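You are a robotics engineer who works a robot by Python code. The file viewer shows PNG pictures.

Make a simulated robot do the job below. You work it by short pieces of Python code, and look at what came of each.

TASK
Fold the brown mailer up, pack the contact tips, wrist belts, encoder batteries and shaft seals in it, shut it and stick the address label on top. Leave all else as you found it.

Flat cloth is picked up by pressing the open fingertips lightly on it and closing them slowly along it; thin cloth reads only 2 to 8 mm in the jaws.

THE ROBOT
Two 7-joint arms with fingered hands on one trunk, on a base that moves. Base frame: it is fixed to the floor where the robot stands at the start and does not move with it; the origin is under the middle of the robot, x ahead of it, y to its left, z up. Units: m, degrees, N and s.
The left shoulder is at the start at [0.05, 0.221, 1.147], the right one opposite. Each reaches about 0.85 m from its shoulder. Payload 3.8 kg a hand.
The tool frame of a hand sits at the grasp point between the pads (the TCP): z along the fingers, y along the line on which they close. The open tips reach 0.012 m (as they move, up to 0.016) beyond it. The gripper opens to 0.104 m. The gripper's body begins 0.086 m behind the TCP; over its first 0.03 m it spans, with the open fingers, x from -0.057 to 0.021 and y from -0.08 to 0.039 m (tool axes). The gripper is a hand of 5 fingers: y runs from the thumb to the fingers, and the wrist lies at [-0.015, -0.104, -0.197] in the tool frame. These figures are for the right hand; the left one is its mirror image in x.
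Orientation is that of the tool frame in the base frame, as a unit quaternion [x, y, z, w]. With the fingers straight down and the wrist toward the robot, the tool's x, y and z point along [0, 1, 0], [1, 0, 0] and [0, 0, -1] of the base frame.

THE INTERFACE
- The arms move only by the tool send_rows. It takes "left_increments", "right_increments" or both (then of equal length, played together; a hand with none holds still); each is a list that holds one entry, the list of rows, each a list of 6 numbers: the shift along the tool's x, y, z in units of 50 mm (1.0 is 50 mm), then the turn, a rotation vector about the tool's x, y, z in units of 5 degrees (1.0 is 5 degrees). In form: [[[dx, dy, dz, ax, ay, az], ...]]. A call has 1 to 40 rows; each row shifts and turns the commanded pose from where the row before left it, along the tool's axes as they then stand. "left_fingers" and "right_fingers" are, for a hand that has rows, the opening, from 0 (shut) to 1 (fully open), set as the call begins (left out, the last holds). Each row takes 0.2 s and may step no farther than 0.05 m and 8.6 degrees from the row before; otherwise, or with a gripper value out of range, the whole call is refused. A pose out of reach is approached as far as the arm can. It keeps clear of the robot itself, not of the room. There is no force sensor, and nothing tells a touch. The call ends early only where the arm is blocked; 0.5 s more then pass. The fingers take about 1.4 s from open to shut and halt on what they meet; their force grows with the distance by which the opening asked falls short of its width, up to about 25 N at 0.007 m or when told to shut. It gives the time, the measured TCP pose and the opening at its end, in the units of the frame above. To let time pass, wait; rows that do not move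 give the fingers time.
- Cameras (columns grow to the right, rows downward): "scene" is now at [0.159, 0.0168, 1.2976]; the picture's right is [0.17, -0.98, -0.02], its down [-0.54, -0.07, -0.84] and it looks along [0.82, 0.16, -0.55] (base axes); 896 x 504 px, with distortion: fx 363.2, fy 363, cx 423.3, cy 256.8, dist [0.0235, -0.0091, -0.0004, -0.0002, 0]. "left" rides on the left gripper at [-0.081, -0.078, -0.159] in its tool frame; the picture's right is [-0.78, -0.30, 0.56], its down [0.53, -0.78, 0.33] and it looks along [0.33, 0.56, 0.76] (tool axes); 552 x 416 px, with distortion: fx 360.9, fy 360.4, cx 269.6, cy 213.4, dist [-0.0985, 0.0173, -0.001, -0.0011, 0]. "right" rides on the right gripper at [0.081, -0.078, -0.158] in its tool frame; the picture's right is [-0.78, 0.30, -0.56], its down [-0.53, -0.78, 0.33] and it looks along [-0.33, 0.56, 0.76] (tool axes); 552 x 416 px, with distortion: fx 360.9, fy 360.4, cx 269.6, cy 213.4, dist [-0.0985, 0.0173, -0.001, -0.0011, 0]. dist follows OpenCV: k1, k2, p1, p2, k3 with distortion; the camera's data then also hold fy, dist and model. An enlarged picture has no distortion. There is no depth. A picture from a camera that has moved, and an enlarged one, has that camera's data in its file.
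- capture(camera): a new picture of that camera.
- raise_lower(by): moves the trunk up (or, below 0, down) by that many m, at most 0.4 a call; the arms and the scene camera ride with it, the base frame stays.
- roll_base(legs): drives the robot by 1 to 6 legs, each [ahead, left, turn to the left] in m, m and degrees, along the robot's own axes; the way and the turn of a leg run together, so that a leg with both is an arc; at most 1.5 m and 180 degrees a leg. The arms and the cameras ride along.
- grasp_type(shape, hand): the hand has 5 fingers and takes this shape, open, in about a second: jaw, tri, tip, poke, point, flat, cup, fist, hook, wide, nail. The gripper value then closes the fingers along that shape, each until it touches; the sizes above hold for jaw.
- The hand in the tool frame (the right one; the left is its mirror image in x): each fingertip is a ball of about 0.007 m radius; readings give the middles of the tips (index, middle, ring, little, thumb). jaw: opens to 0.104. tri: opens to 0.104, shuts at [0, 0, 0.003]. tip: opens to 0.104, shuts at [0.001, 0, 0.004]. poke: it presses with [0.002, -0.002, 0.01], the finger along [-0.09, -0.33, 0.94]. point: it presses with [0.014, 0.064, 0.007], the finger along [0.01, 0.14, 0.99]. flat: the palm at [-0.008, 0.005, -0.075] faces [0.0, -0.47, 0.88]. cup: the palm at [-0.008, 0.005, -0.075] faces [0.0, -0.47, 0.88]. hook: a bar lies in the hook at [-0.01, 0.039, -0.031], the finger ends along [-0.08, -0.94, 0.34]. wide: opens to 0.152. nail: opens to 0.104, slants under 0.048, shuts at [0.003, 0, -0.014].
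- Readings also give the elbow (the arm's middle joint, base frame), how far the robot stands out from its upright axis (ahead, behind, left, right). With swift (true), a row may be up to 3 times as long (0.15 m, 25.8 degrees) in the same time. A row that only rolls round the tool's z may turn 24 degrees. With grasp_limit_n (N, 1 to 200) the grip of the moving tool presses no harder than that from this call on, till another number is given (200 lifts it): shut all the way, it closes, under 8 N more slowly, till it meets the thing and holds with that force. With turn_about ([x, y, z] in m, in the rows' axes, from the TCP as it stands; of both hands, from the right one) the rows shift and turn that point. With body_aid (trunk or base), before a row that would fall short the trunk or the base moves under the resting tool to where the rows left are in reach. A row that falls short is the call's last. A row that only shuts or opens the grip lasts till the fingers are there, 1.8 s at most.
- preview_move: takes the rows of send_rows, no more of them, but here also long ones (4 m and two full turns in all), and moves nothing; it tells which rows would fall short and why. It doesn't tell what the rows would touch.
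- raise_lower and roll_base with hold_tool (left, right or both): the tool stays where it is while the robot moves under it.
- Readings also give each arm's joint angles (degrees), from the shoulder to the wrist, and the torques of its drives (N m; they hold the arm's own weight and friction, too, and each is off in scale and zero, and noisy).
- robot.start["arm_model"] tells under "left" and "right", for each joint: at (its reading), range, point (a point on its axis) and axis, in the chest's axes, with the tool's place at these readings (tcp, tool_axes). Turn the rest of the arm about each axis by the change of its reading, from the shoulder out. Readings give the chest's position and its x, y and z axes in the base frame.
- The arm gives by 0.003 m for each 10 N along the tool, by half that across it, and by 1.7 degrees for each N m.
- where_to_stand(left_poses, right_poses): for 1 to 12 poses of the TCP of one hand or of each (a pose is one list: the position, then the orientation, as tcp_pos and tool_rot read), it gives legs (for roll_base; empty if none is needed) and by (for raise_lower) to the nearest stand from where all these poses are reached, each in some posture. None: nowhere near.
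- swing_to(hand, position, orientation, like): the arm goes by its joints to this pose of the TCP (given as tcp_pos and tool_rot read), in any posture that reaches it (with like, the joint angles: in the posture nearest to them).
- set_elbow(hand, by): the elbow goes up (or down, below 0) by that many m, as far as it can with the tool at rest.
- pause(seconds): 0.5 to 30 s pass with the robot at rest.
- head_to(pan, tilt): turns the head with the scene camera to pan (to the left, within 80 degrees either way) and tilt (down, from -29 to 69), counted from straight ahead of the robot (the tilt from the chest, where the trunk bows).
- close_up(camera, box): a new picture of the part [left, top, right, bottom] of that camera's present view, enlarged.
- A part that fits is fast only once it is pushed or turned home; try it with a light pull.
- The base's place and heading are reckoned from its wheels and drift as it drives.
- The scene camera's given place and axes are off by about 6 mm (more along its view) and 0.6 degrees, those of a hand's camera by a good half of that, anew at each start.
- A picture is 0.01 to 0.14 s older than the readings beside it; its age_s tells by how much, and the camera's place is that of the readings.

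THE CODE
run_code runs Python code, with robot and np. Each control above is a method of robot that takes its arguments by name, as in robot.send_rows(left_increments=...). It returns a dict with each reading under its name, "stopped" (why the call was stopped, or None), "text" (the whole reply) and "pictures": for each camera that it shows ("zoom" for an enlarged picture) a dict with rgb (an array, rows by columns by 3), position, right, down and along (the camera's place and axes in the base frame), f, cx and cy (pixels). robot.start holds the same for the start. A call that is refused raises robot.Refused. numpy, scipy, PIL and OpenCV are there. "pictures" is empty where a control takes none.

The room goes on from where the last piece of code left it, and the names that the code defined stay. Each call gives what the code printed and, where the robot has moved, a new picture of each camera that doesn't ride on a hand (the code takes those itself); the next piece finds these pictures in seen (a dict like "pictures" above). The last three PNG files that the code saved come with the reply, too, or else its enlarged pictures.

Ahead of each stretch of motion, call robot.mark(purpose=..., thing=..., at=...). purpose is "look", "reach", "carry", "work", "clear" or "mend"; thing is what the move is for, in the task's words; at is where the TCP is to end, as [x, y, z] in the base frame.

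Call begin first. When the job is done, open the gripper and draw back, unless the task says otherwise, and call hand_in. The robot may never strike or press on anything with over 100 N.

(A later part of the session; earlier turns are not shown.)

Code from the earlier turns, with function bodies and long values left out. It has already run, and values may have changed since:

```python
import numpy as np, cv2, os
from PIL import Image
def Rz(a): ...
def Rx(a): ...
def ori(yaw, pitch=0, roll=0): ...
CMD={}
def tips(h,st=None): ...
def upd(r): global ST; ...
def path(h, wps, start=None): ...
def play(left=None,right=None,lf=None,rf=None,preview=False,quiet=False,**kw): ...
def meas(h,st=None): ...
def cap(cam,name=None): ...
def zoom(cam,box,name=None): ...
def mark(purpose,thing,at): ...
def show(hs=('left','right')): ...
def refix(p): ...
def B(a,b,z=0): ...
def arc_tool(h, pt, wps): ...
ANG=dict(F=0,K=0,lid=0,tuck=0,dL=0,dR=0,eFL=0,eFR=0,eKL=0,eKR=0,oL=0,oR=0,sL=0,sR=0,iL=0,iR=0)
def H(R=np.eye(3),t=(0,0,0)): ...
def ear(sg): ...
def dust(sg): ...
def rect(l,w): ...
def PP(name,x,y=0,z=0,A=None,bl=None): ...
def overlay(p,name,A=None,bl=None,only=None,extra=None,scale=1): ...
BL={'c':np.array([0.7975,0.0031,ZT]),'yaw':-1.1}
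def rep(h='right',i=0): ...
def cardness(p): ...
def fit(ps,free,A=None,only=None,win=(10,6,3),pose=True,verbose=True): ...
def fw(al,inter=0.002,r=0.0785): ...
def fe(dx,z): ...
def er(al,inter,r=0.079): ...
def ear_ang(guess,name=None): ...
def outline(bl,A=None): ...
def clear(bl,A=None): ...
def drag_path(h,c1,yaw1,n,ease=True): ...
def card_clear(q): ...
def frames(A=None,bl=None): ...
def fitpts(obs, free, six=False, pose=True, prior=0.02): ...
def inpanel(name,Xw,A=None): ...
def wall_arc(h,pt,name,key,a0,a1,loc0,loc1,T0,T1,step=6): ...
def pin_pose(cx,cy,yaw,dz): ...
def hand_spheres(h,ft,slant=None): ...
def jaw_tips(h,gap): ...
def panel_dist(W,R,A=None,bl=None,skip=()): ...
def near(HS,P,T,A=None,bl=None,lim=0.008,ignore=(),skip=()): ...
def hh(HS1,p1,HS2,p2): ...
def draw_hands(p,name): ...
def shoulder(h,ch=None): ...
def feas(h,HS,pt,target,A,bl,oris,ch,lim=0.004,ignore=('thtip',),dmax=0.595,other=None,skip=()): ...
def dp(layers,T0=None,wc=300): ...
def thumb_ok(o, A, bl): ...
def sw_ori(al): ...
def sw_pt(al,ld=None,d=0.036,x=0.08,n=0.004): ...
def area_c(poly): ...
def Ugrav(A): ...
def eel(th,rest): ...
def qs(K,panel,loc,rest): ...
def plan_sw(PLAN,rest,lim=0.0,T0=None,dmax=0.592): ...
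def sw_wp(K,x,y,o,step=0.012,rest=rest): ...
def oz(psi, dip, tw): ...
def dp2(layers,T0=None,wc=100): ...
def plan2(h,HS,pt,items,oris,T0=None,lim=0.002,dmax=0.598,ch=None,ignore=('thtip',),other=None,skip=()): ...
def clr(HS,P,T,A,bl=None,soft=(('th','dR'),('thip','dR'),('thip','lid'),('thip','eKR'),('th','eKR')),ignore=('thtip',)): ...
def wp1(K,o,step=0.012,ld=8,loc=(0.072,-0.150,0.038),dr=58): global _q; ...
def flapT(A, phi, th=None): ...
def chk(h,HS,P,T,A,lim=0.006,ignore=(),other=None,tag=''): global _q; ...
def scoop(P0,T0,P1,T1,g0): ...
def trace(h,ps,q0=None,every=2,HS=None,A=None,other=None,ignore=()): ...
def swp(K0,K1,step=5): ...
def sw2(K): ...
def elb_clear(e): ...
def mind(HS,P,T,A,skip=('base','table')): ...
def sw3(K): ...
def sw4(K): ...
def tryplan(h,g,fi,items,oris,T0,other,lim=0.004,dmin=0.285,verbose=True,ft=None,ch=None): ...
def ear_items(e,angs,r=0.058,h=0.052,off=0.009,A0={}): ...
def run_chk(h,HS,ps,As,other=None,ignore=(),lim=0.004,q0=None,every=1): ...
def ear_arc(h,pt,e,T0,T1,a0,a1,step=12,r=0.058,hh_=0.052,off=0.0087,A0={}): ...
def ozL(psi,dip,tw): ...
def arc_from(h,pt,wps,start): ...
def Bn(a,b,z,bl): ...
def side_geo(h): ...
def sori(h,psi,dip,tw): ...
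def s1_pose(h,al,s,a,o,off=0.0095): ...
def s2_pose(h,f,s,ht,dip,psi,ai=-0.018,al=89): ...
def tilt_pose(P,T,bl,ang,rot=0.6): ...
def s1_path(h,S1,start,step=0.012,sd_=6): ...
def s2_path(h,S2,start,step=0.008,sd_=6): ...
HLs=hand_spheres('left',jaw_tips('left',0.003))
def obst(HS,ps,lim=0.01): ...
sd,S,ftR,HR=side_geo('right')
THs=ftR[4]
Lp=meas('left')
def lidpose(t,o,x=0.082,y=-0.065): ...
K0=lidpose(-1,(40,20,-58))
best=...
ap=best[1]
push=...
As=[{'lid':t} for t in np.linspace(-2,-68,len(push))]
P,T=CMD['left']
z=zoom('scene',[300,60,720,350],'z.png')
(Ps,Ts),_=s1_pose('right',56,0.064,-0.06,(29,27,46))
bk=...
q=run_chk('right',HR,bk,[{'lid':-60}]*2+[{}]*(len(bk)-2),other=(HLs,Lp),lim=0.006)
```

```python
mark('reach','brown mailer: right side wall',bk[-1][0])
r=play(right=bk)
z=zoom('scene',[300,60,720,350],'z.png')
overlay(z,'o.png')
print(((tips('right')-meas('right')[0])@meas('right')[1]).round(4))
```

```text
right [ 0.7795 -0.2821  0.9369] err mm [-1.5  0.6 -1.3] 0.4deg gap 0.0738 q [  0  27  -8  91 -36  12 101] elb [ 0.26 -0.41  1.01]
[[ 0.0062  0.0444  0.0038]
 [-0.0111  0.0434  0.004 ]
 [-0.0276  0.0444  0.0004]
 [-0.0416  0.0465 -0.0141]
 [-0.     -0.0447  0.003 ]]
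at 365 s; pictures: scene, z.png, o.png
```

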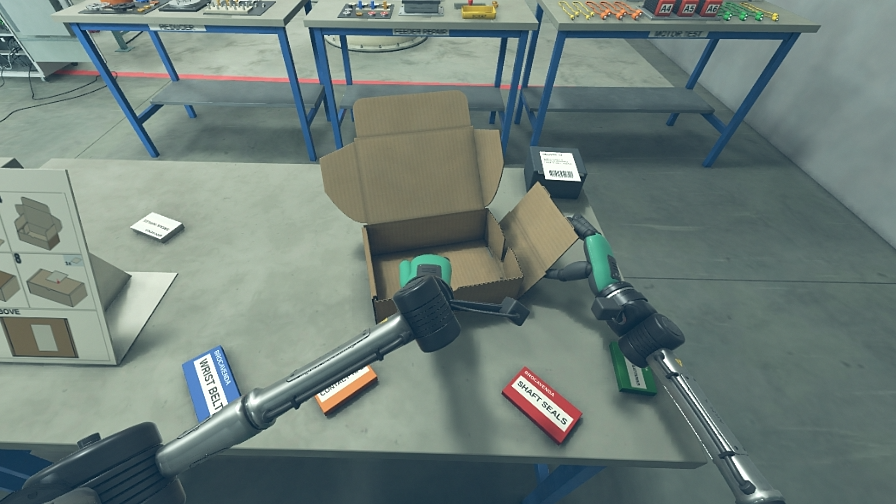

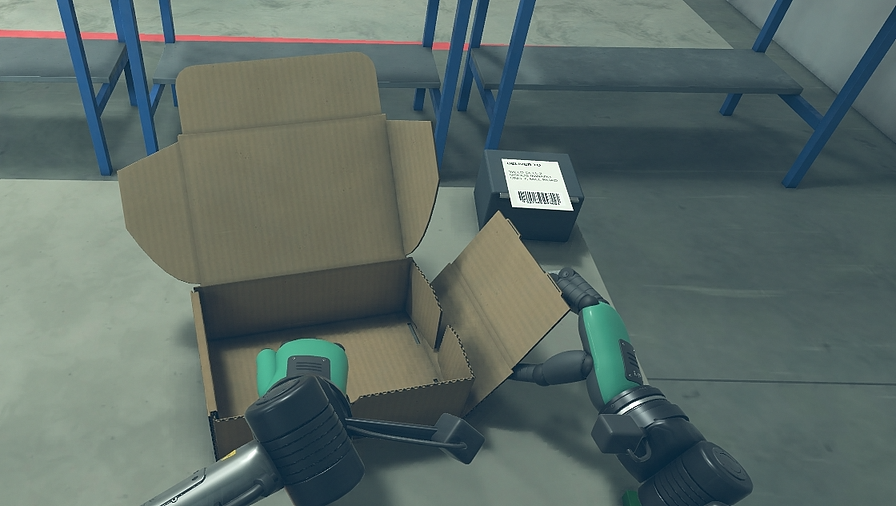

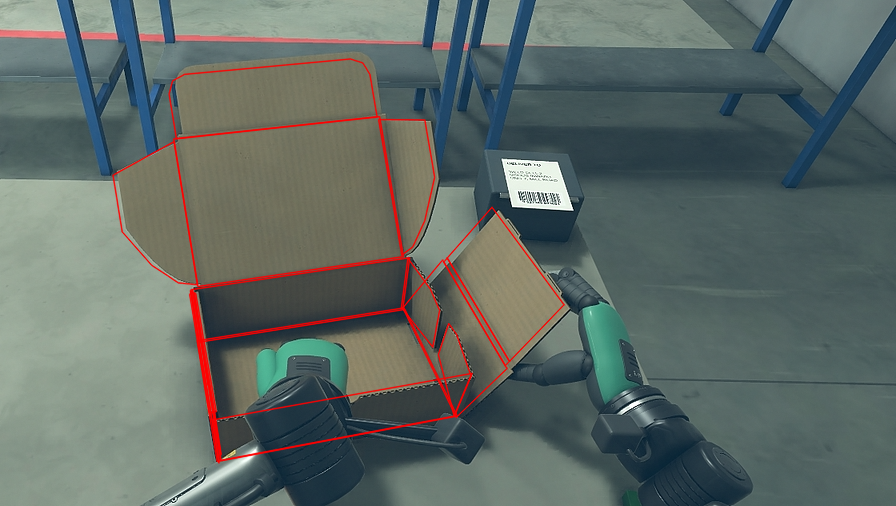

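```python
obs=[(z,'iR',0.0767,-0.0785,(570,310)),(z,'iR',0.0767,0.0785,(499,211)),(z,'oR',0.08,-0.0855,(513,373)),(z,'dL',0.07,-0.132,(118,171)),(z,'dL',0.07,-0.07,(127,232)),(z,'dR',0.07,0.132,(432,121)),(z,'dR',0.07,0.07,(439,180)),(z,'lid',0,-0.118,(406,258)),(z,'oL',0,0.0855,(215,462),-0.0015),(z,'oL',0.08,0.0855,(208,420),-0.0015),(z,'oL',0.08,-0.0855,(191,291),-0.0015),(z,'base',-0.0855,-0.128,(462,416),0.0),(z,'F',0.0785,0.1257,(473,378)),(z,'lid',0.164,0.118,(178,136)),(z,'lid',0.164,-0.118,(386,114))]
fitpts(obs,['K','lid','oR','dR','F'],prior=0.3)
YB=BL['yaw']
S_=[PP('dR',r_,np.interp(r_,[0,.02,.045,.07],[.002,.007,.03,.07])) for r_ in np.arange(0.005,0.071,0.005)]
print([inpanel('base',x).round(4).tolist() for x in S_])
```

```text
c [ 0.7649 -0.0889  0.86  ] ypr [13.1 -0.  -0. ] {'K': 84.7, 'lid': -41.5, 'oR': 59.0, 'dR': 67.3, 'F': 84.6} res [0.5 0.3 1.9 1.5 2.8 0.8 0.8 1.  2.2 4.1 0.6 5.6 1.9 0.2 1.1]
[[0.0911, -0.1199, 0.0852], [0.0888, -0.1219, 0.0895], [0.0866, -0.1238, 0.0937], [0.0843, -0.1257, 0.0979], [0.0845, -0.1276, 0.1044], [0.0847, -0.1296, 0.1109], [0.0849, -0.1315, 0.1174], [0.0851, -0.1334, 0.1239], [0.0853, -0.1354, 0.1305], [0.0879, -0.1373, 0.1393], [0.0906, -0.1392, 0.1481], [0.0933, -0.1412, 0.157], [0.096, -0.1431, 0.1658], [0.0986, -0.145, 0.1747]]
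at 365 s; pictures: none, as the robot has not moved
```

```python
up=s1_path('right',[(70,0.064,-0.061,(28,28,36)),(84,0.064,-0.061,(24,30,22))],CMD['right'],0.008,5)
def s2_path2(h,S2,start,step=0.007,sd_=5.5,ai=-0.018):
    ft=side_geo(h)[2];w=[]
    for x in S2:
        (P,T),A,da=s2_pose(h,*x[:5],ai=x[5] if len(x)>5 else ai,al=89);w.append((P+T@ft[4],T,step,sd_))
        print(x[0],round(da,3),near(side_geo(h)[3],P,T,A,lim=0.005,ignore=('thtip','f0tip')),hh(side_geo(h)[3],(P,T),HLs,meas('left')))
    return arc_from(h,ft[4],w,start)
S2=[(12,0.058,0.066,32,20),(36,0.057,0.068,35,16),(62,0.056,0.064,41,12),(90,0.057,0.05,52,6,-0.014),(120,0.062,0.034,62,2,-0.008)]
rl=s2_path2('right',S2[:3],up[-1]);rl2=s2_path2('right',S2[3:],rl[-1]);print(len(up),len(rl),len(rl2))
mark('work','brown mailer: right side wall',rl[-1][0])
r=play(right=up+rl)
P,T=meas('right');print(((tips('right')-P)@T).round(4))
ANG.update(oR=89,sR=30,iR=30,eFR=90,eKR=90)
z=zoom('scene',[330,130,690,333],'z.png')
overlay(z,'o.png')
pl=cap('left','l.png')
```

```text
12 0.039 {'thip-oR': 5, 'f0-iR': 4} ('cam', 'cam', 63)
36 0.041 {} ('cam', 'cam', 61)
62 0.039 {} ('cam', 'cam', 67)
90 0.033 {} ('f0', 'f0', 69)
120 0.044 {'th-F': 3, 'th-eFR': 4, 'th-oR': -1, 'th-sR': 0, 'f1tip-iR': 0, 'f2tip-iR': 4, 'th-iR': 1} ('cam', 'cam', 53)
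6 10 6
right [ 0.7531 -0.2075  0.9584] err mm [0.2 0.1 1.6] 0.3deg gap 0.0728 q [  7  41 -22 101 -69  19  86] elb [ 0.29 -0.47  1.05]
[[ 0.006   0.0445  0.0033]
 [-0.0111  0.0434  0.004 ]
 [-0.0276  0.0444  0.0004]
 [-0.0416  0.0465 -0.0141]
 [-0.     -0.0447  0.003 ]]
at 369 s; pictures: scene, z.png, o.png, l.png
```

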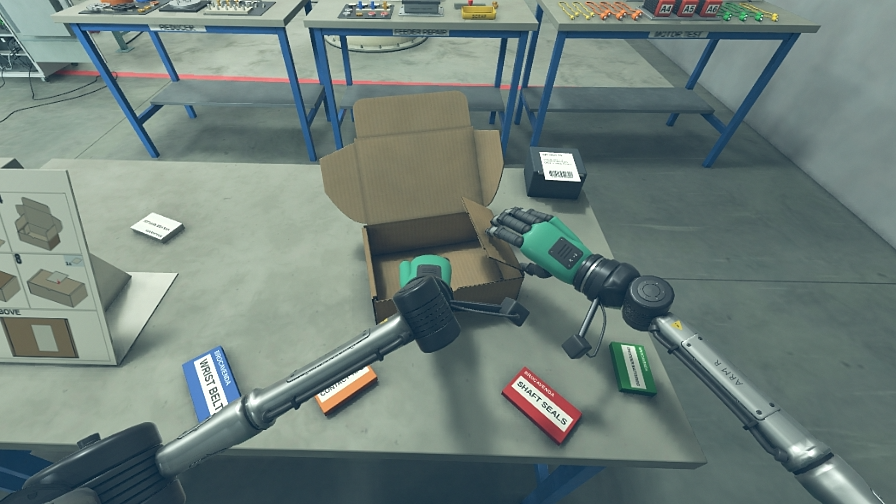

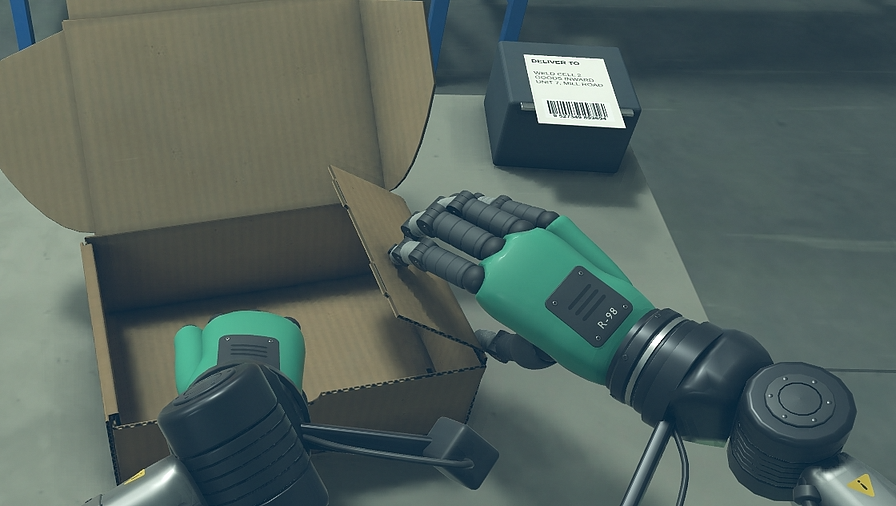

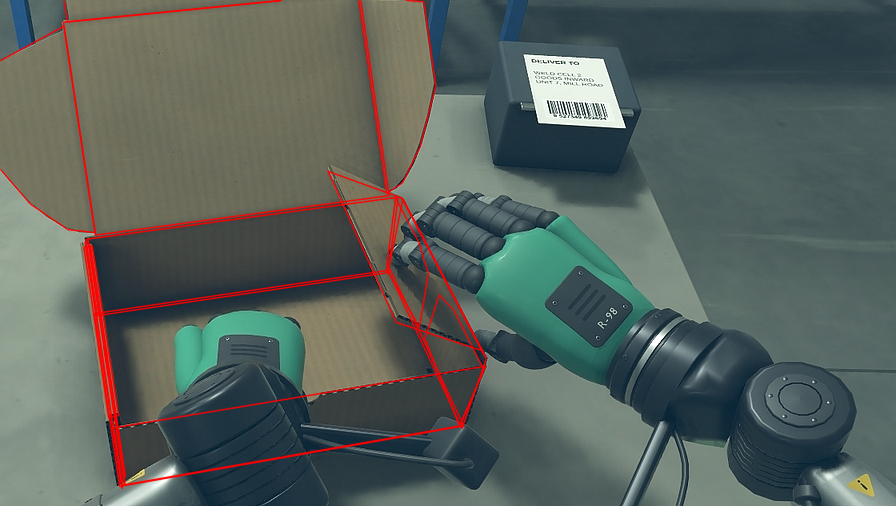

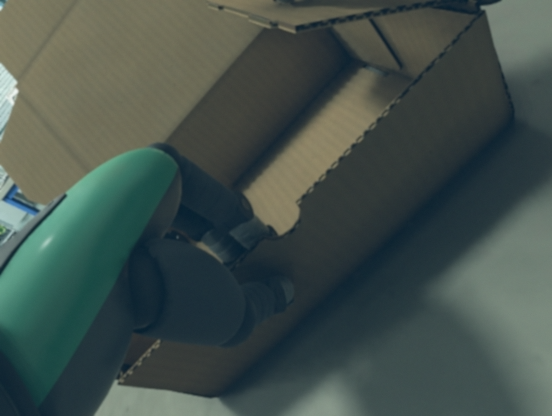

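```python
Rb=Rz(YB)
rl2=s2_path2('right',[(88,0.057,0.052,52,6,-0.014),(108,0.058,0.044,62,2,-0.010)],CMD['right'])
def pinchR(tw,roll): return Rb@Rx(-tw)@ori(90,0,-roll)
print(pinchR(4,8).round(2),inpanel('base',rl2[-1][0]))
H3=hand_spheres('right',jaw_tips('right',0.034))
dn=path('right',[(B(-0.016,-0.1125,0.052),pinchR(0,16),0.004,6),(B(-0.012,-0.1135,0.028),pinchR(4,7),0.005,3)],start=rl2[-1])
print(len(rl2),len(dn))
for f,p in ((130,dn[len(dn)//2]),(152,dn[-1])): print(near(H3,*p,{'sR':f/2,'iR':f/2},lim=0.006),hh(H3,p,HLs,meas('left')),inpanel('iR',p[0]+p[1]@jaw_tips('right',0.034)[0],{'sR':f/2,'iR':f/2}))
mark('work','brown mailer: right side wall',dn[-1][0])
r=play(right=rl2,quiet=True)
r=play(right=dn,rf=0.034/0.104,grasp_limit_n=10)
P,T=meas('right');print(((tips('right')-P)@T).round(4));print([inpanel('base',t).round(4) for t in tips('right')])
ANG.update(sR=76,iR=76)
z=zoom('scene',[400,180,620,320],'z.png')
pl=cap('left','l.png');pr=cap('right','r.png')
```

```text
88 0.033 {} ('f0', 'f0', 70)
108 0.043 {'f1tip-iR': 2} ('cam', 'cam', 57)
[[-0.96 -0.23  0.15]
 [-0.23  0.97 -0.04]
 [-0.14 -0.07 -0.99]] [-0.03100412 -0.1045103   0.06345183]
6 13
{'thtip-eFR': 1, 'thtip-oR': -2, 'f0-iR': 2, 'f0tip-iR': -5, 'f1-iR': 6, 'f1tip-iR': -8, 'f2tip-iR': -3} ('f0', 'f0', 70) [ 0.05100844 -0.02051886  0.00397644]
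{'thtip-eFR': 3, 'thtip-oR': 0, 'th-oR': 4, 'th-sR': 4, 'f0-iR': 6, 'f0tip-iR': -8, 'f1tip-iR': -8, 'f2tip-iR': -3, 'f3tip-iR': 4} ('f0', 'f0', 76) [ 0.0702293  -0.01746754  0.00025404]
right [ 0.778  -0.2008  0.8898] err mm [-0.9  1.3  1.8] 0.5deg gap 0.0328 q [ 59  25 -57  54 -90  76  89] elb [ 0.48 -0.38  1.14]
[[ 0.0055  0.0259  0.0037]
 [-0.0107  0.0228  0.0042]
 [-0.0279  0.0217  0.0006]
 [-0.0416  0.0246 -0.0119]
 [ 0.0006 -0.02    0.0013]]
[array([-0.0178, -0.0865,  0.0222]), array([-0.0016, -0.0894,  0.0239]), array([ 0.015 , -0.0899,  0.0297]), array([ 0.027 , -0.086 ,  0.0436]), array([-0.0129, -0.132 ,  0.0283])]
at 375 s; pictures: scene, z.png, l.png, r.png
```

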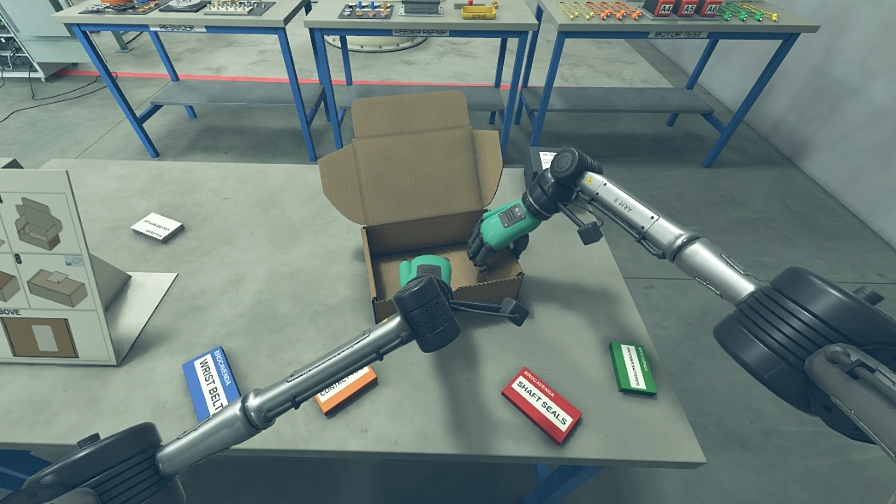

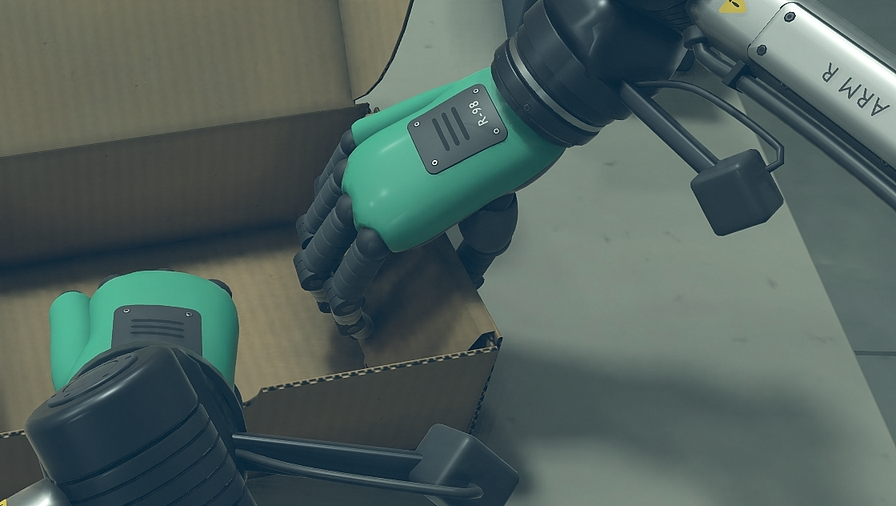

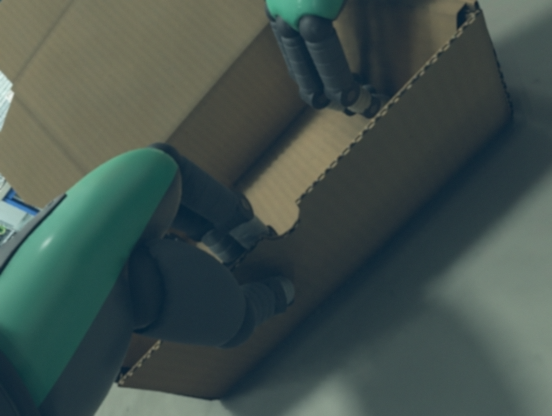

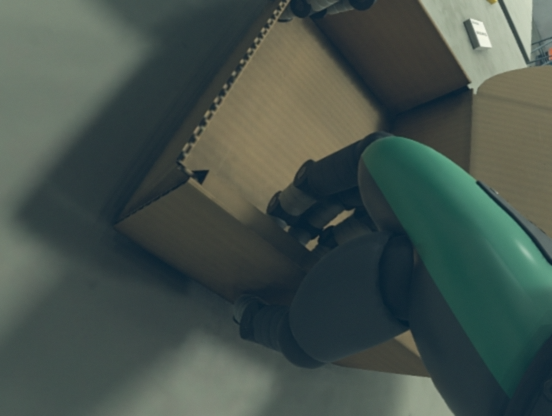

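```python
ps=path('right',[(B(-0.011,-0.119,0.0235),pinchR(2,6),0.002,2),(B(-0.011,-0.1225,0.0235),pinchR(-7,6),0.001,1.3)])
print(len(ps))
mark('work','brown mailer: right side wall',ps[-1][0])
r=play(right=ps+[ps[-1]]*3,rf=0.0,grasp_limit_n=200)
P,T=meas('right');print(((tips('right')-P)@T).round(4));print([inpanel('base',t).round(4) for t in tips('right')])
z=zoom('scene',[400,180,620,320],'z.png')
pl=zoom('left',[260,0,480,166],'l.png')
```

```text
11
right [ 0.782  -0.2114  0.8855] err mm [ 0.1 -0.7  2. ] 0.3deg gap 0.0213 q [ 60  21 -52  38 -82  81  77] elb [ 0.48 -0.37  1.14]
[[ 0.005   0.0157  0.0023]
 [-0.0113  0.0155  0.0033]
 [-0.0276  0.0168 -0.0002]
 [-0.0419  0.0202 -0.012 ]
 [ 0.0003 -0.0063 -0.001 ]]
[array([-0.0158, -0.1073,  0.0232]), array([ 0.0005, -0.1075,  0.0239]), array([ 0.0163, -0.1069,  0.0292]), array([ 0.0293, -0.1051,  0.0428]), array([-0.0115, -0.1296,  0.0242])]
at 378 s; pictures: scene, z.png, l.png
```

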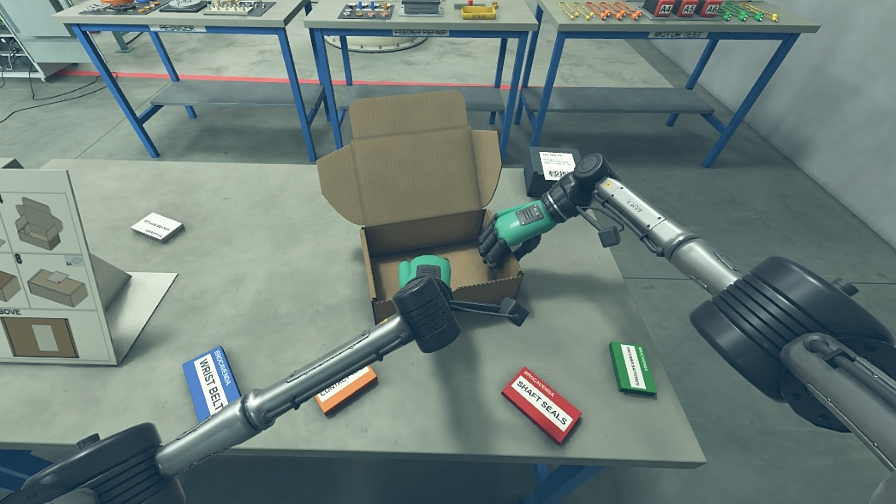

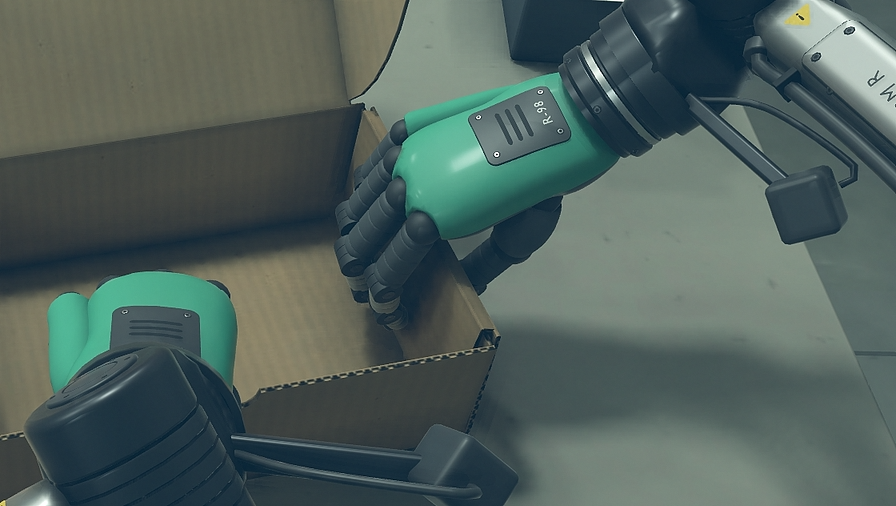

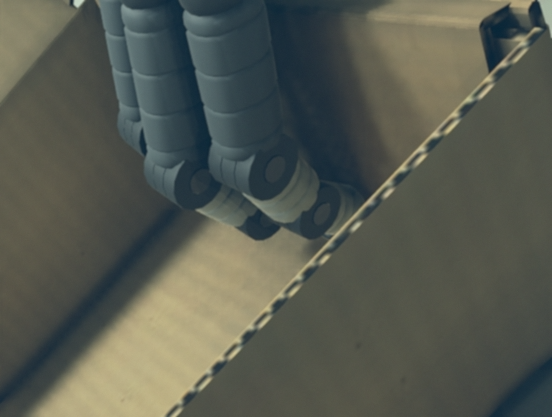

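```python
ps=path('right',[(B(-0.011,-0.1265,0.024),pinchR(-13,6),0.001,1.3)])
mark('work','brown mailer: right side wall',ps[-1][0])
r=play(right=ps+[ps[-1]]*3,rf=0.0)
P,T=meas('right');print(((tips('right')-P)@T).round(4));print([inpanel('base',t).round(4) for t in tips('right')])
z=zoom('scene',[400,180,620,320],'z.png')
pl=zoom('left',[260,0,480,166],'l.png')
```

```text
right [ 0.7816 -0.213   0.8861] err mm [-1.2  1.6  2.1] 0.3deg gap 0.0159 q [ 62  18 -50  27 -78  85  70] elb [ 0.49 -0.35  1.15]
[[ 0.0048  0.0129  0.0027]
 [-0.0107  0.0135  0.0032]
 [-0.0284  0.0149 -0.0007]
 [-0.0418  0.0177 -0.0119]
 [-0.0007 -0.0066 -0.0002]]
[array([-0.0164, -0.1114,  0.0244]), array([-0.0009, -0.111 ,  0.0257]), array([ 0.0162, -0.1108,  0.0316]), array([ 0.0284, -0.1109,  0.0445]), array([-0.0111, -0.1311,  0.0234])]
at 379 s; pictures: scene, z.png, l.png
```

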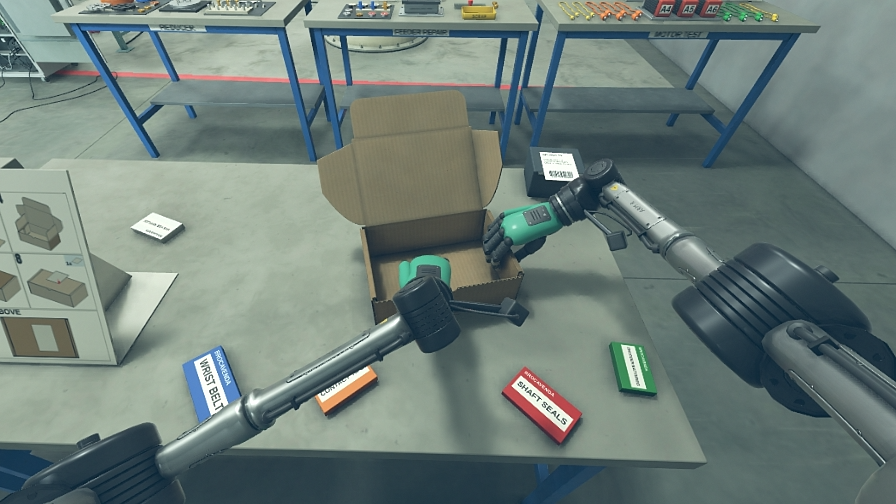

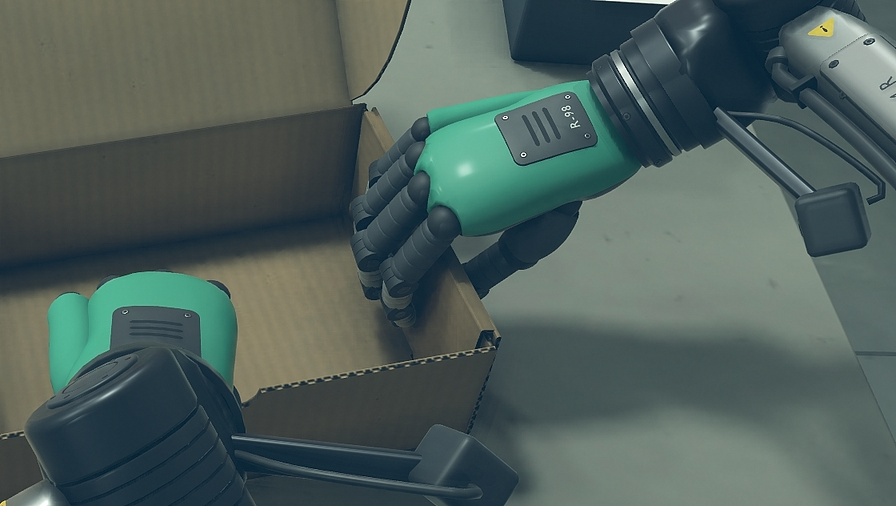

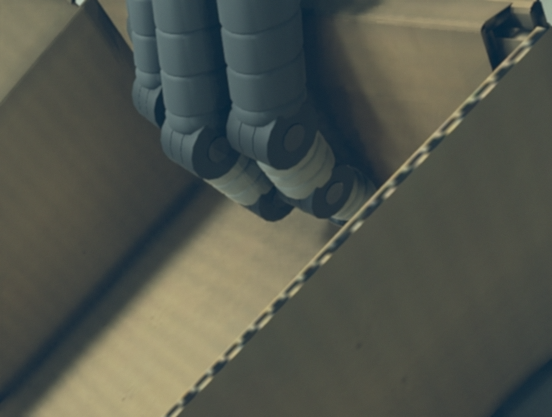

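```python
import inspect
mark('work','brown mailer',meas('right')[0])
upd(robot.pause(seconds=0.8))
def inB(X): return (np.array(X)-BL['c'])@Rz(BL['yaw'])
show()
tp=tips('right');print(inB(tp).round(4))
print(inB(meas('right')[0]).round(4), inB(CMD['right'][0]).round(4))
ps=cap('scene','s.png')
z1=zoom('scene',[380,150,680,320],'z1.png')
z2=zoom('left',[260,0,480,166],'z2.png')
```

```text
left [ 0.6723 -0.0794  0.9126] err mm [0.9 0.7 0.7] 0.2deg gap 0.0 q [ 27  16 -58 108 -13 -83  58] elb [0.37 0.21 1.02]
right [ 0.7816 -0.2129  0.8862] err mm [-1.2  1.7  2.2] 0.3deg gap 0.0158 q [ 62  18 -50  27 -78  85  70] elb [ 0.49 -0.35  1.15]
[[-0.0164 -0.1113  0.026 ]
 [-0.0009 -0.1109  0.0273]
 [ 0.0148 -0.1107  0.0321]
 [ 0.0284 -0.1108  0.0461]
 [-0.0111 -0.131   0.025 ]]
[-0.0118 -0.1245  0.0262] [-0.011  -0.1265  0.024 ]
at 380 s; pictures: scene, s.png, z1.png, z2.png
```

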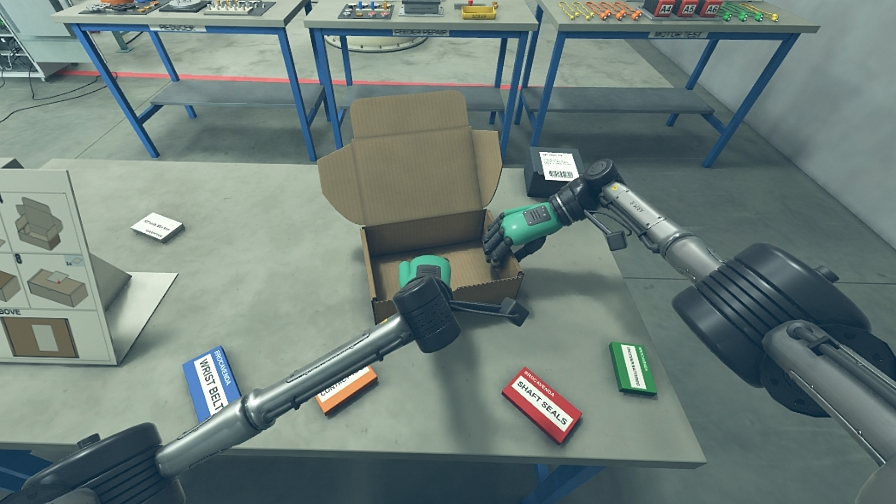

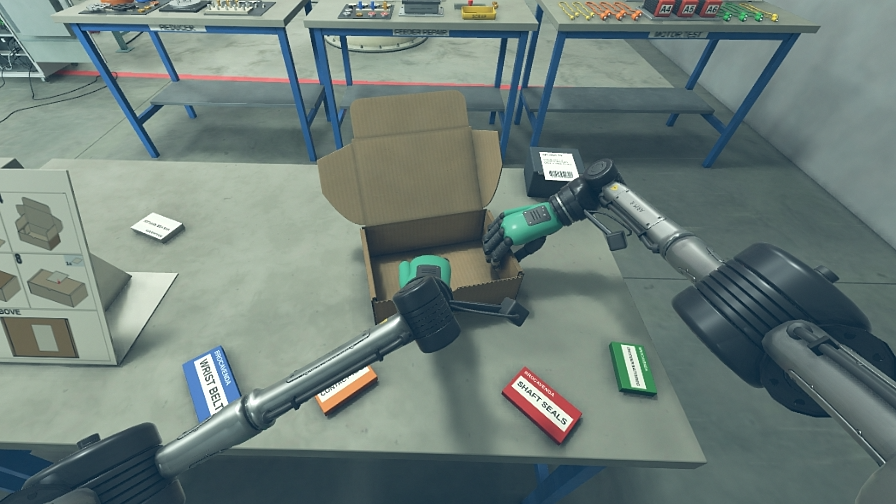

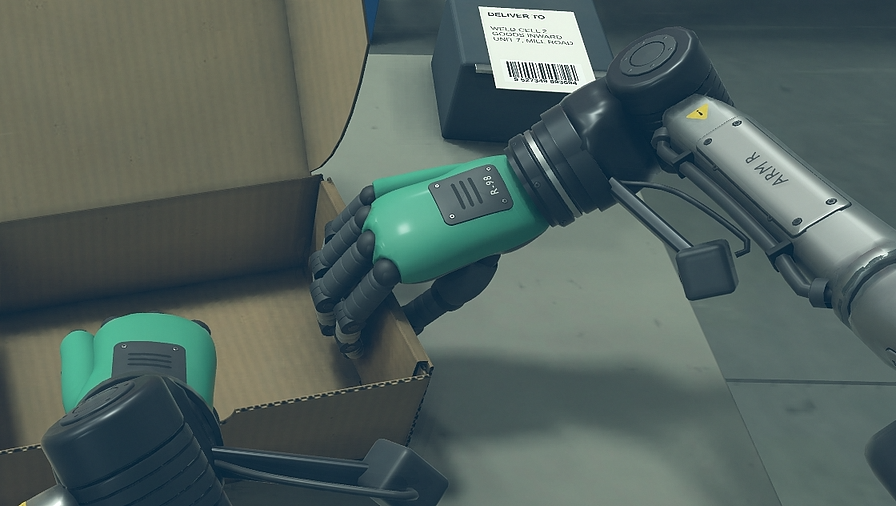

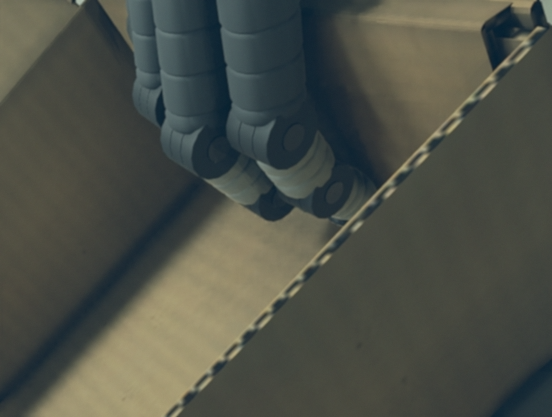

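```python
z1=zoom('scene',[455,205,545,295],'z1.png')
z2=zoom('right',[0,0,552,416],'z2.png')
pl=cap('left','z3.png')
```

```text
at 380 s; pictures: z1.png, z2.png, z3.png
```

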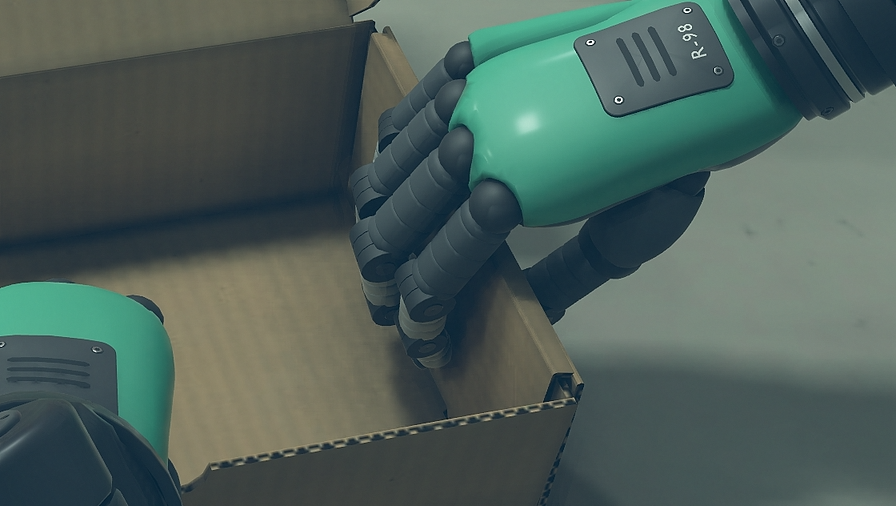

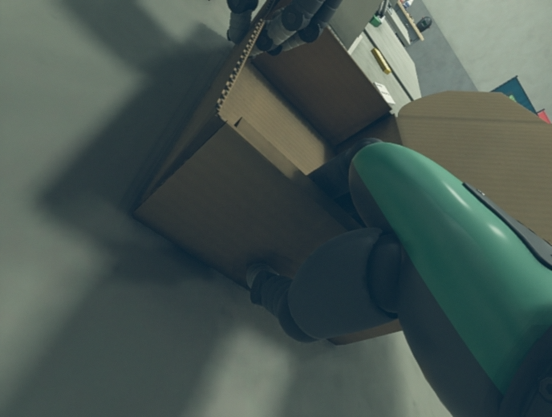

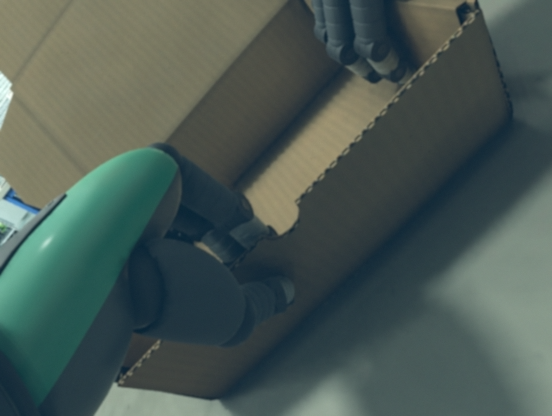

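```python
P,T=CMD['right']
P1=P+np.array([0,0,-0.0012])
mark('work','brown mailer',P1)
ps_=path('right',[(P1,pinchR(0,6),0.02,4.5)])
play(right=ps_,preview=True)
```

```text
every row is in reach
right fingertips at the last pose, as now bent (base frame): [[0.819, -0.062, 0.88], [0.804, -0.068, 0.881], [0.79, -0.073, 0.886], [0.777, -0.08, 0.899], [0.809, -0.045, 0.883]]
at 380 s; pictures: scene
```

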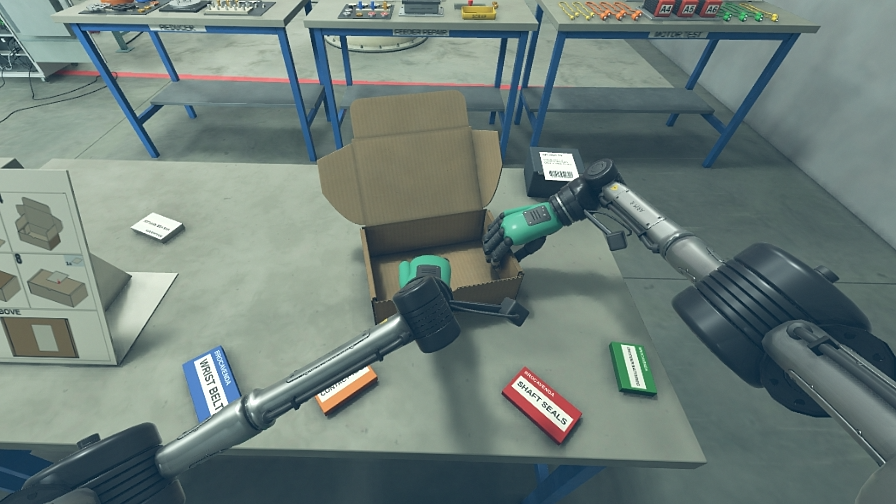

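```python
play(right=ps_+[ps_[-1]],rf=0,grasp_limit_n=12)
tp=tips('right');print(inB(tp).round(4))
z1=zoom('scene',[455,205,545,295],'z1.png')
z2=zoom('left',[260,0,480,166],'z2.png')
```

```text
right [ 0.7829 -0.2131  0.8863] err mm [0.1 1.5 3.5] 0.5deg gap 0.0137 q [ 60  24 -56  46 -86  78  83] elb [ 0.48 -0.38  1.14]
[[-0.0159 -0.112   0.0233]
 [ 0.0009 -0.111   0.0245]
 [ 0.0159 -0.1118  0.0302]
 [ 0.0297 -0.1094  0.0434]
 [-0.0117 -0.1328  0.0238]]
at 382 s; pictures: scene, z1.png, z2.png
```

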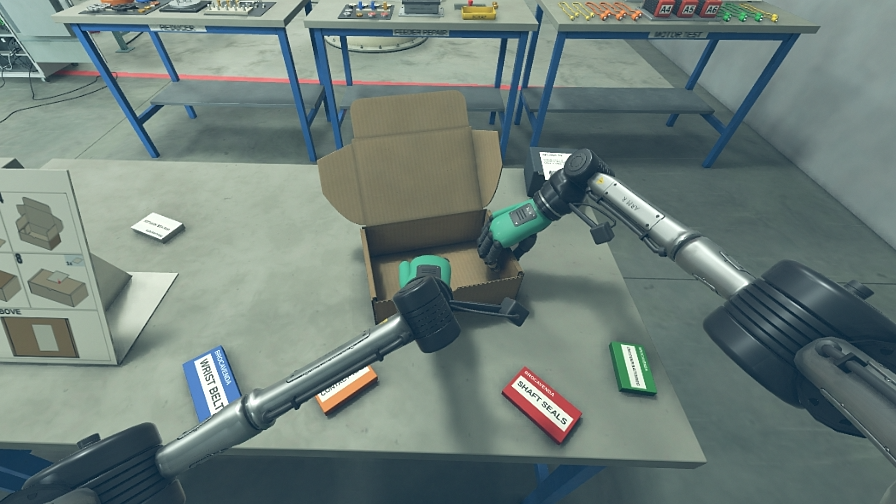

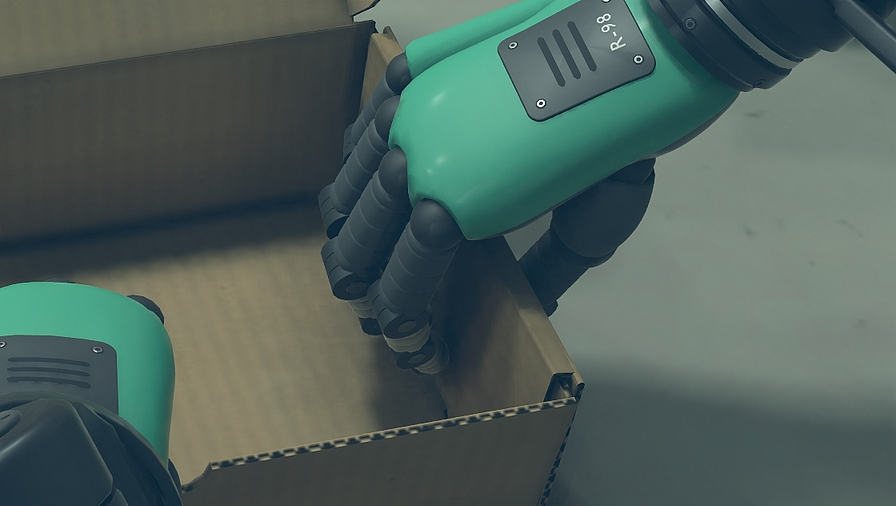

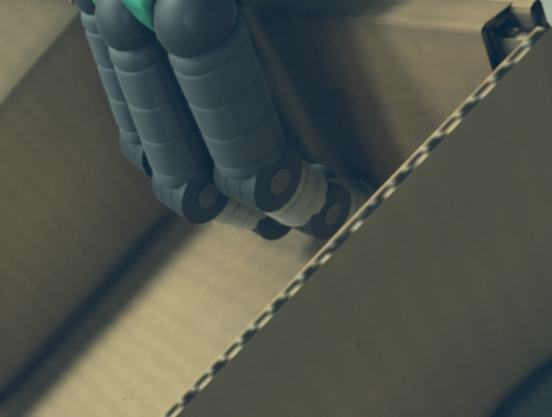

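```python
P,T=CMD['right']
mark('clear','brown mailer',P+np.array([0,0,0.003]))
play(right=path('right',[(P+np.array([0,0,0.003]),T,0.001)]),rf=0.05/0.104)
tp=tips('right');print(inB(tp).round(4))
z1=zoom('scene',[455,205,545,295],'z1.png')
z2=zoom('left',[260,0,480,166],'z2.png')
```

```text
right [ 0.7821 -0.2141  0.8862] err mm [-0.7  0.5  0.4] 0.2deg gap 0.048 q [ 60  24 -56  46 -86  78  84] elb [ 0.48 -0.38  1.14]
[[-0.0171 -0.094   0.0206]
 [-0.0003 -0.093   0.0234]
 [ 0.0164 -0.0938  0.0289]
 [ 0.03   -0.0906  0.0428]
 [-0.0121 -0.1585  0.023 ]]
at 383 s; pictures: scene, z1.png, z2.png
```

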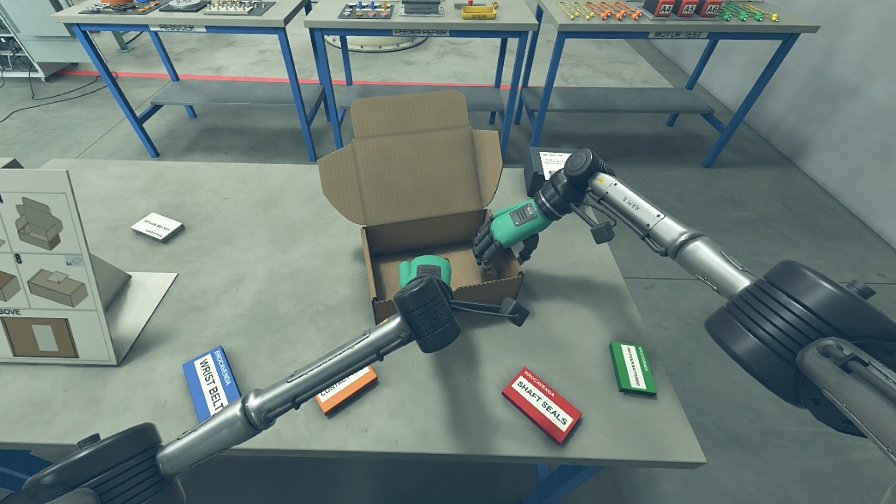

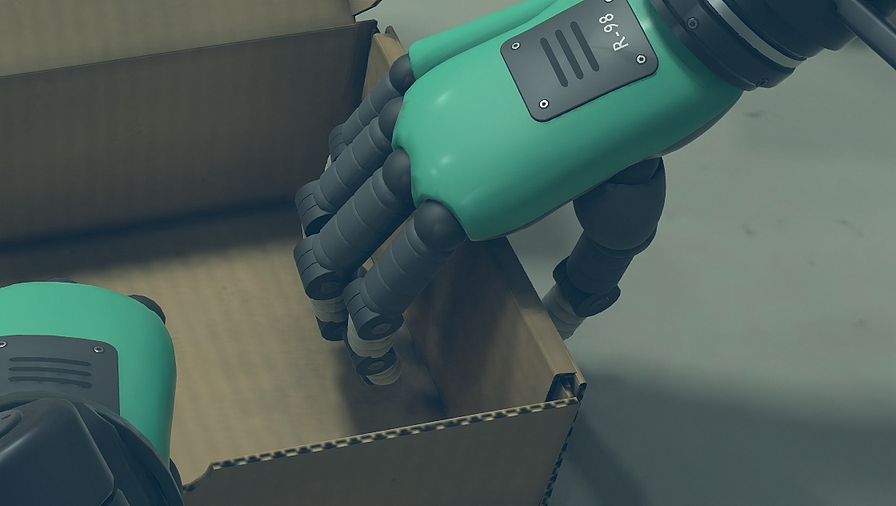

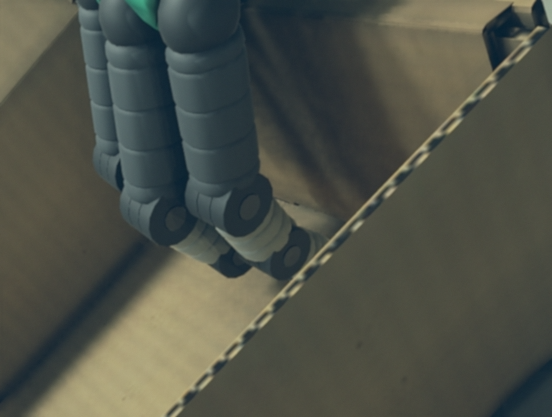

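```python
z2=zoom('left',[345,45,437,114],'z2.png')
im=z2['rgb'].astype(float);im=np.clip((im-im.min())*255/(np.percentile(im,99)-im.min()),0,255).astype(np.uint8);Image.fromarray(im).save('z2.png')
z1=zoom('scene',[440,210,530,294],None)
im=z1['rgb'].astype(float);im=np.clip((im/140)**0.8*255,0,255).astype(np.uint8);Image.fromarray(im).save('z1.png')
z3=zoom('scene',[330,215,420,305],None)
im=z3['rgb'].astype(float);im=np.clip((im/140)**0.8*255,0,255).astype(np.uint8);Image.fromarray(im).save('z3.png')
```

```text
at 383 s; pictures: z2.png, z1.png, z3.png
```

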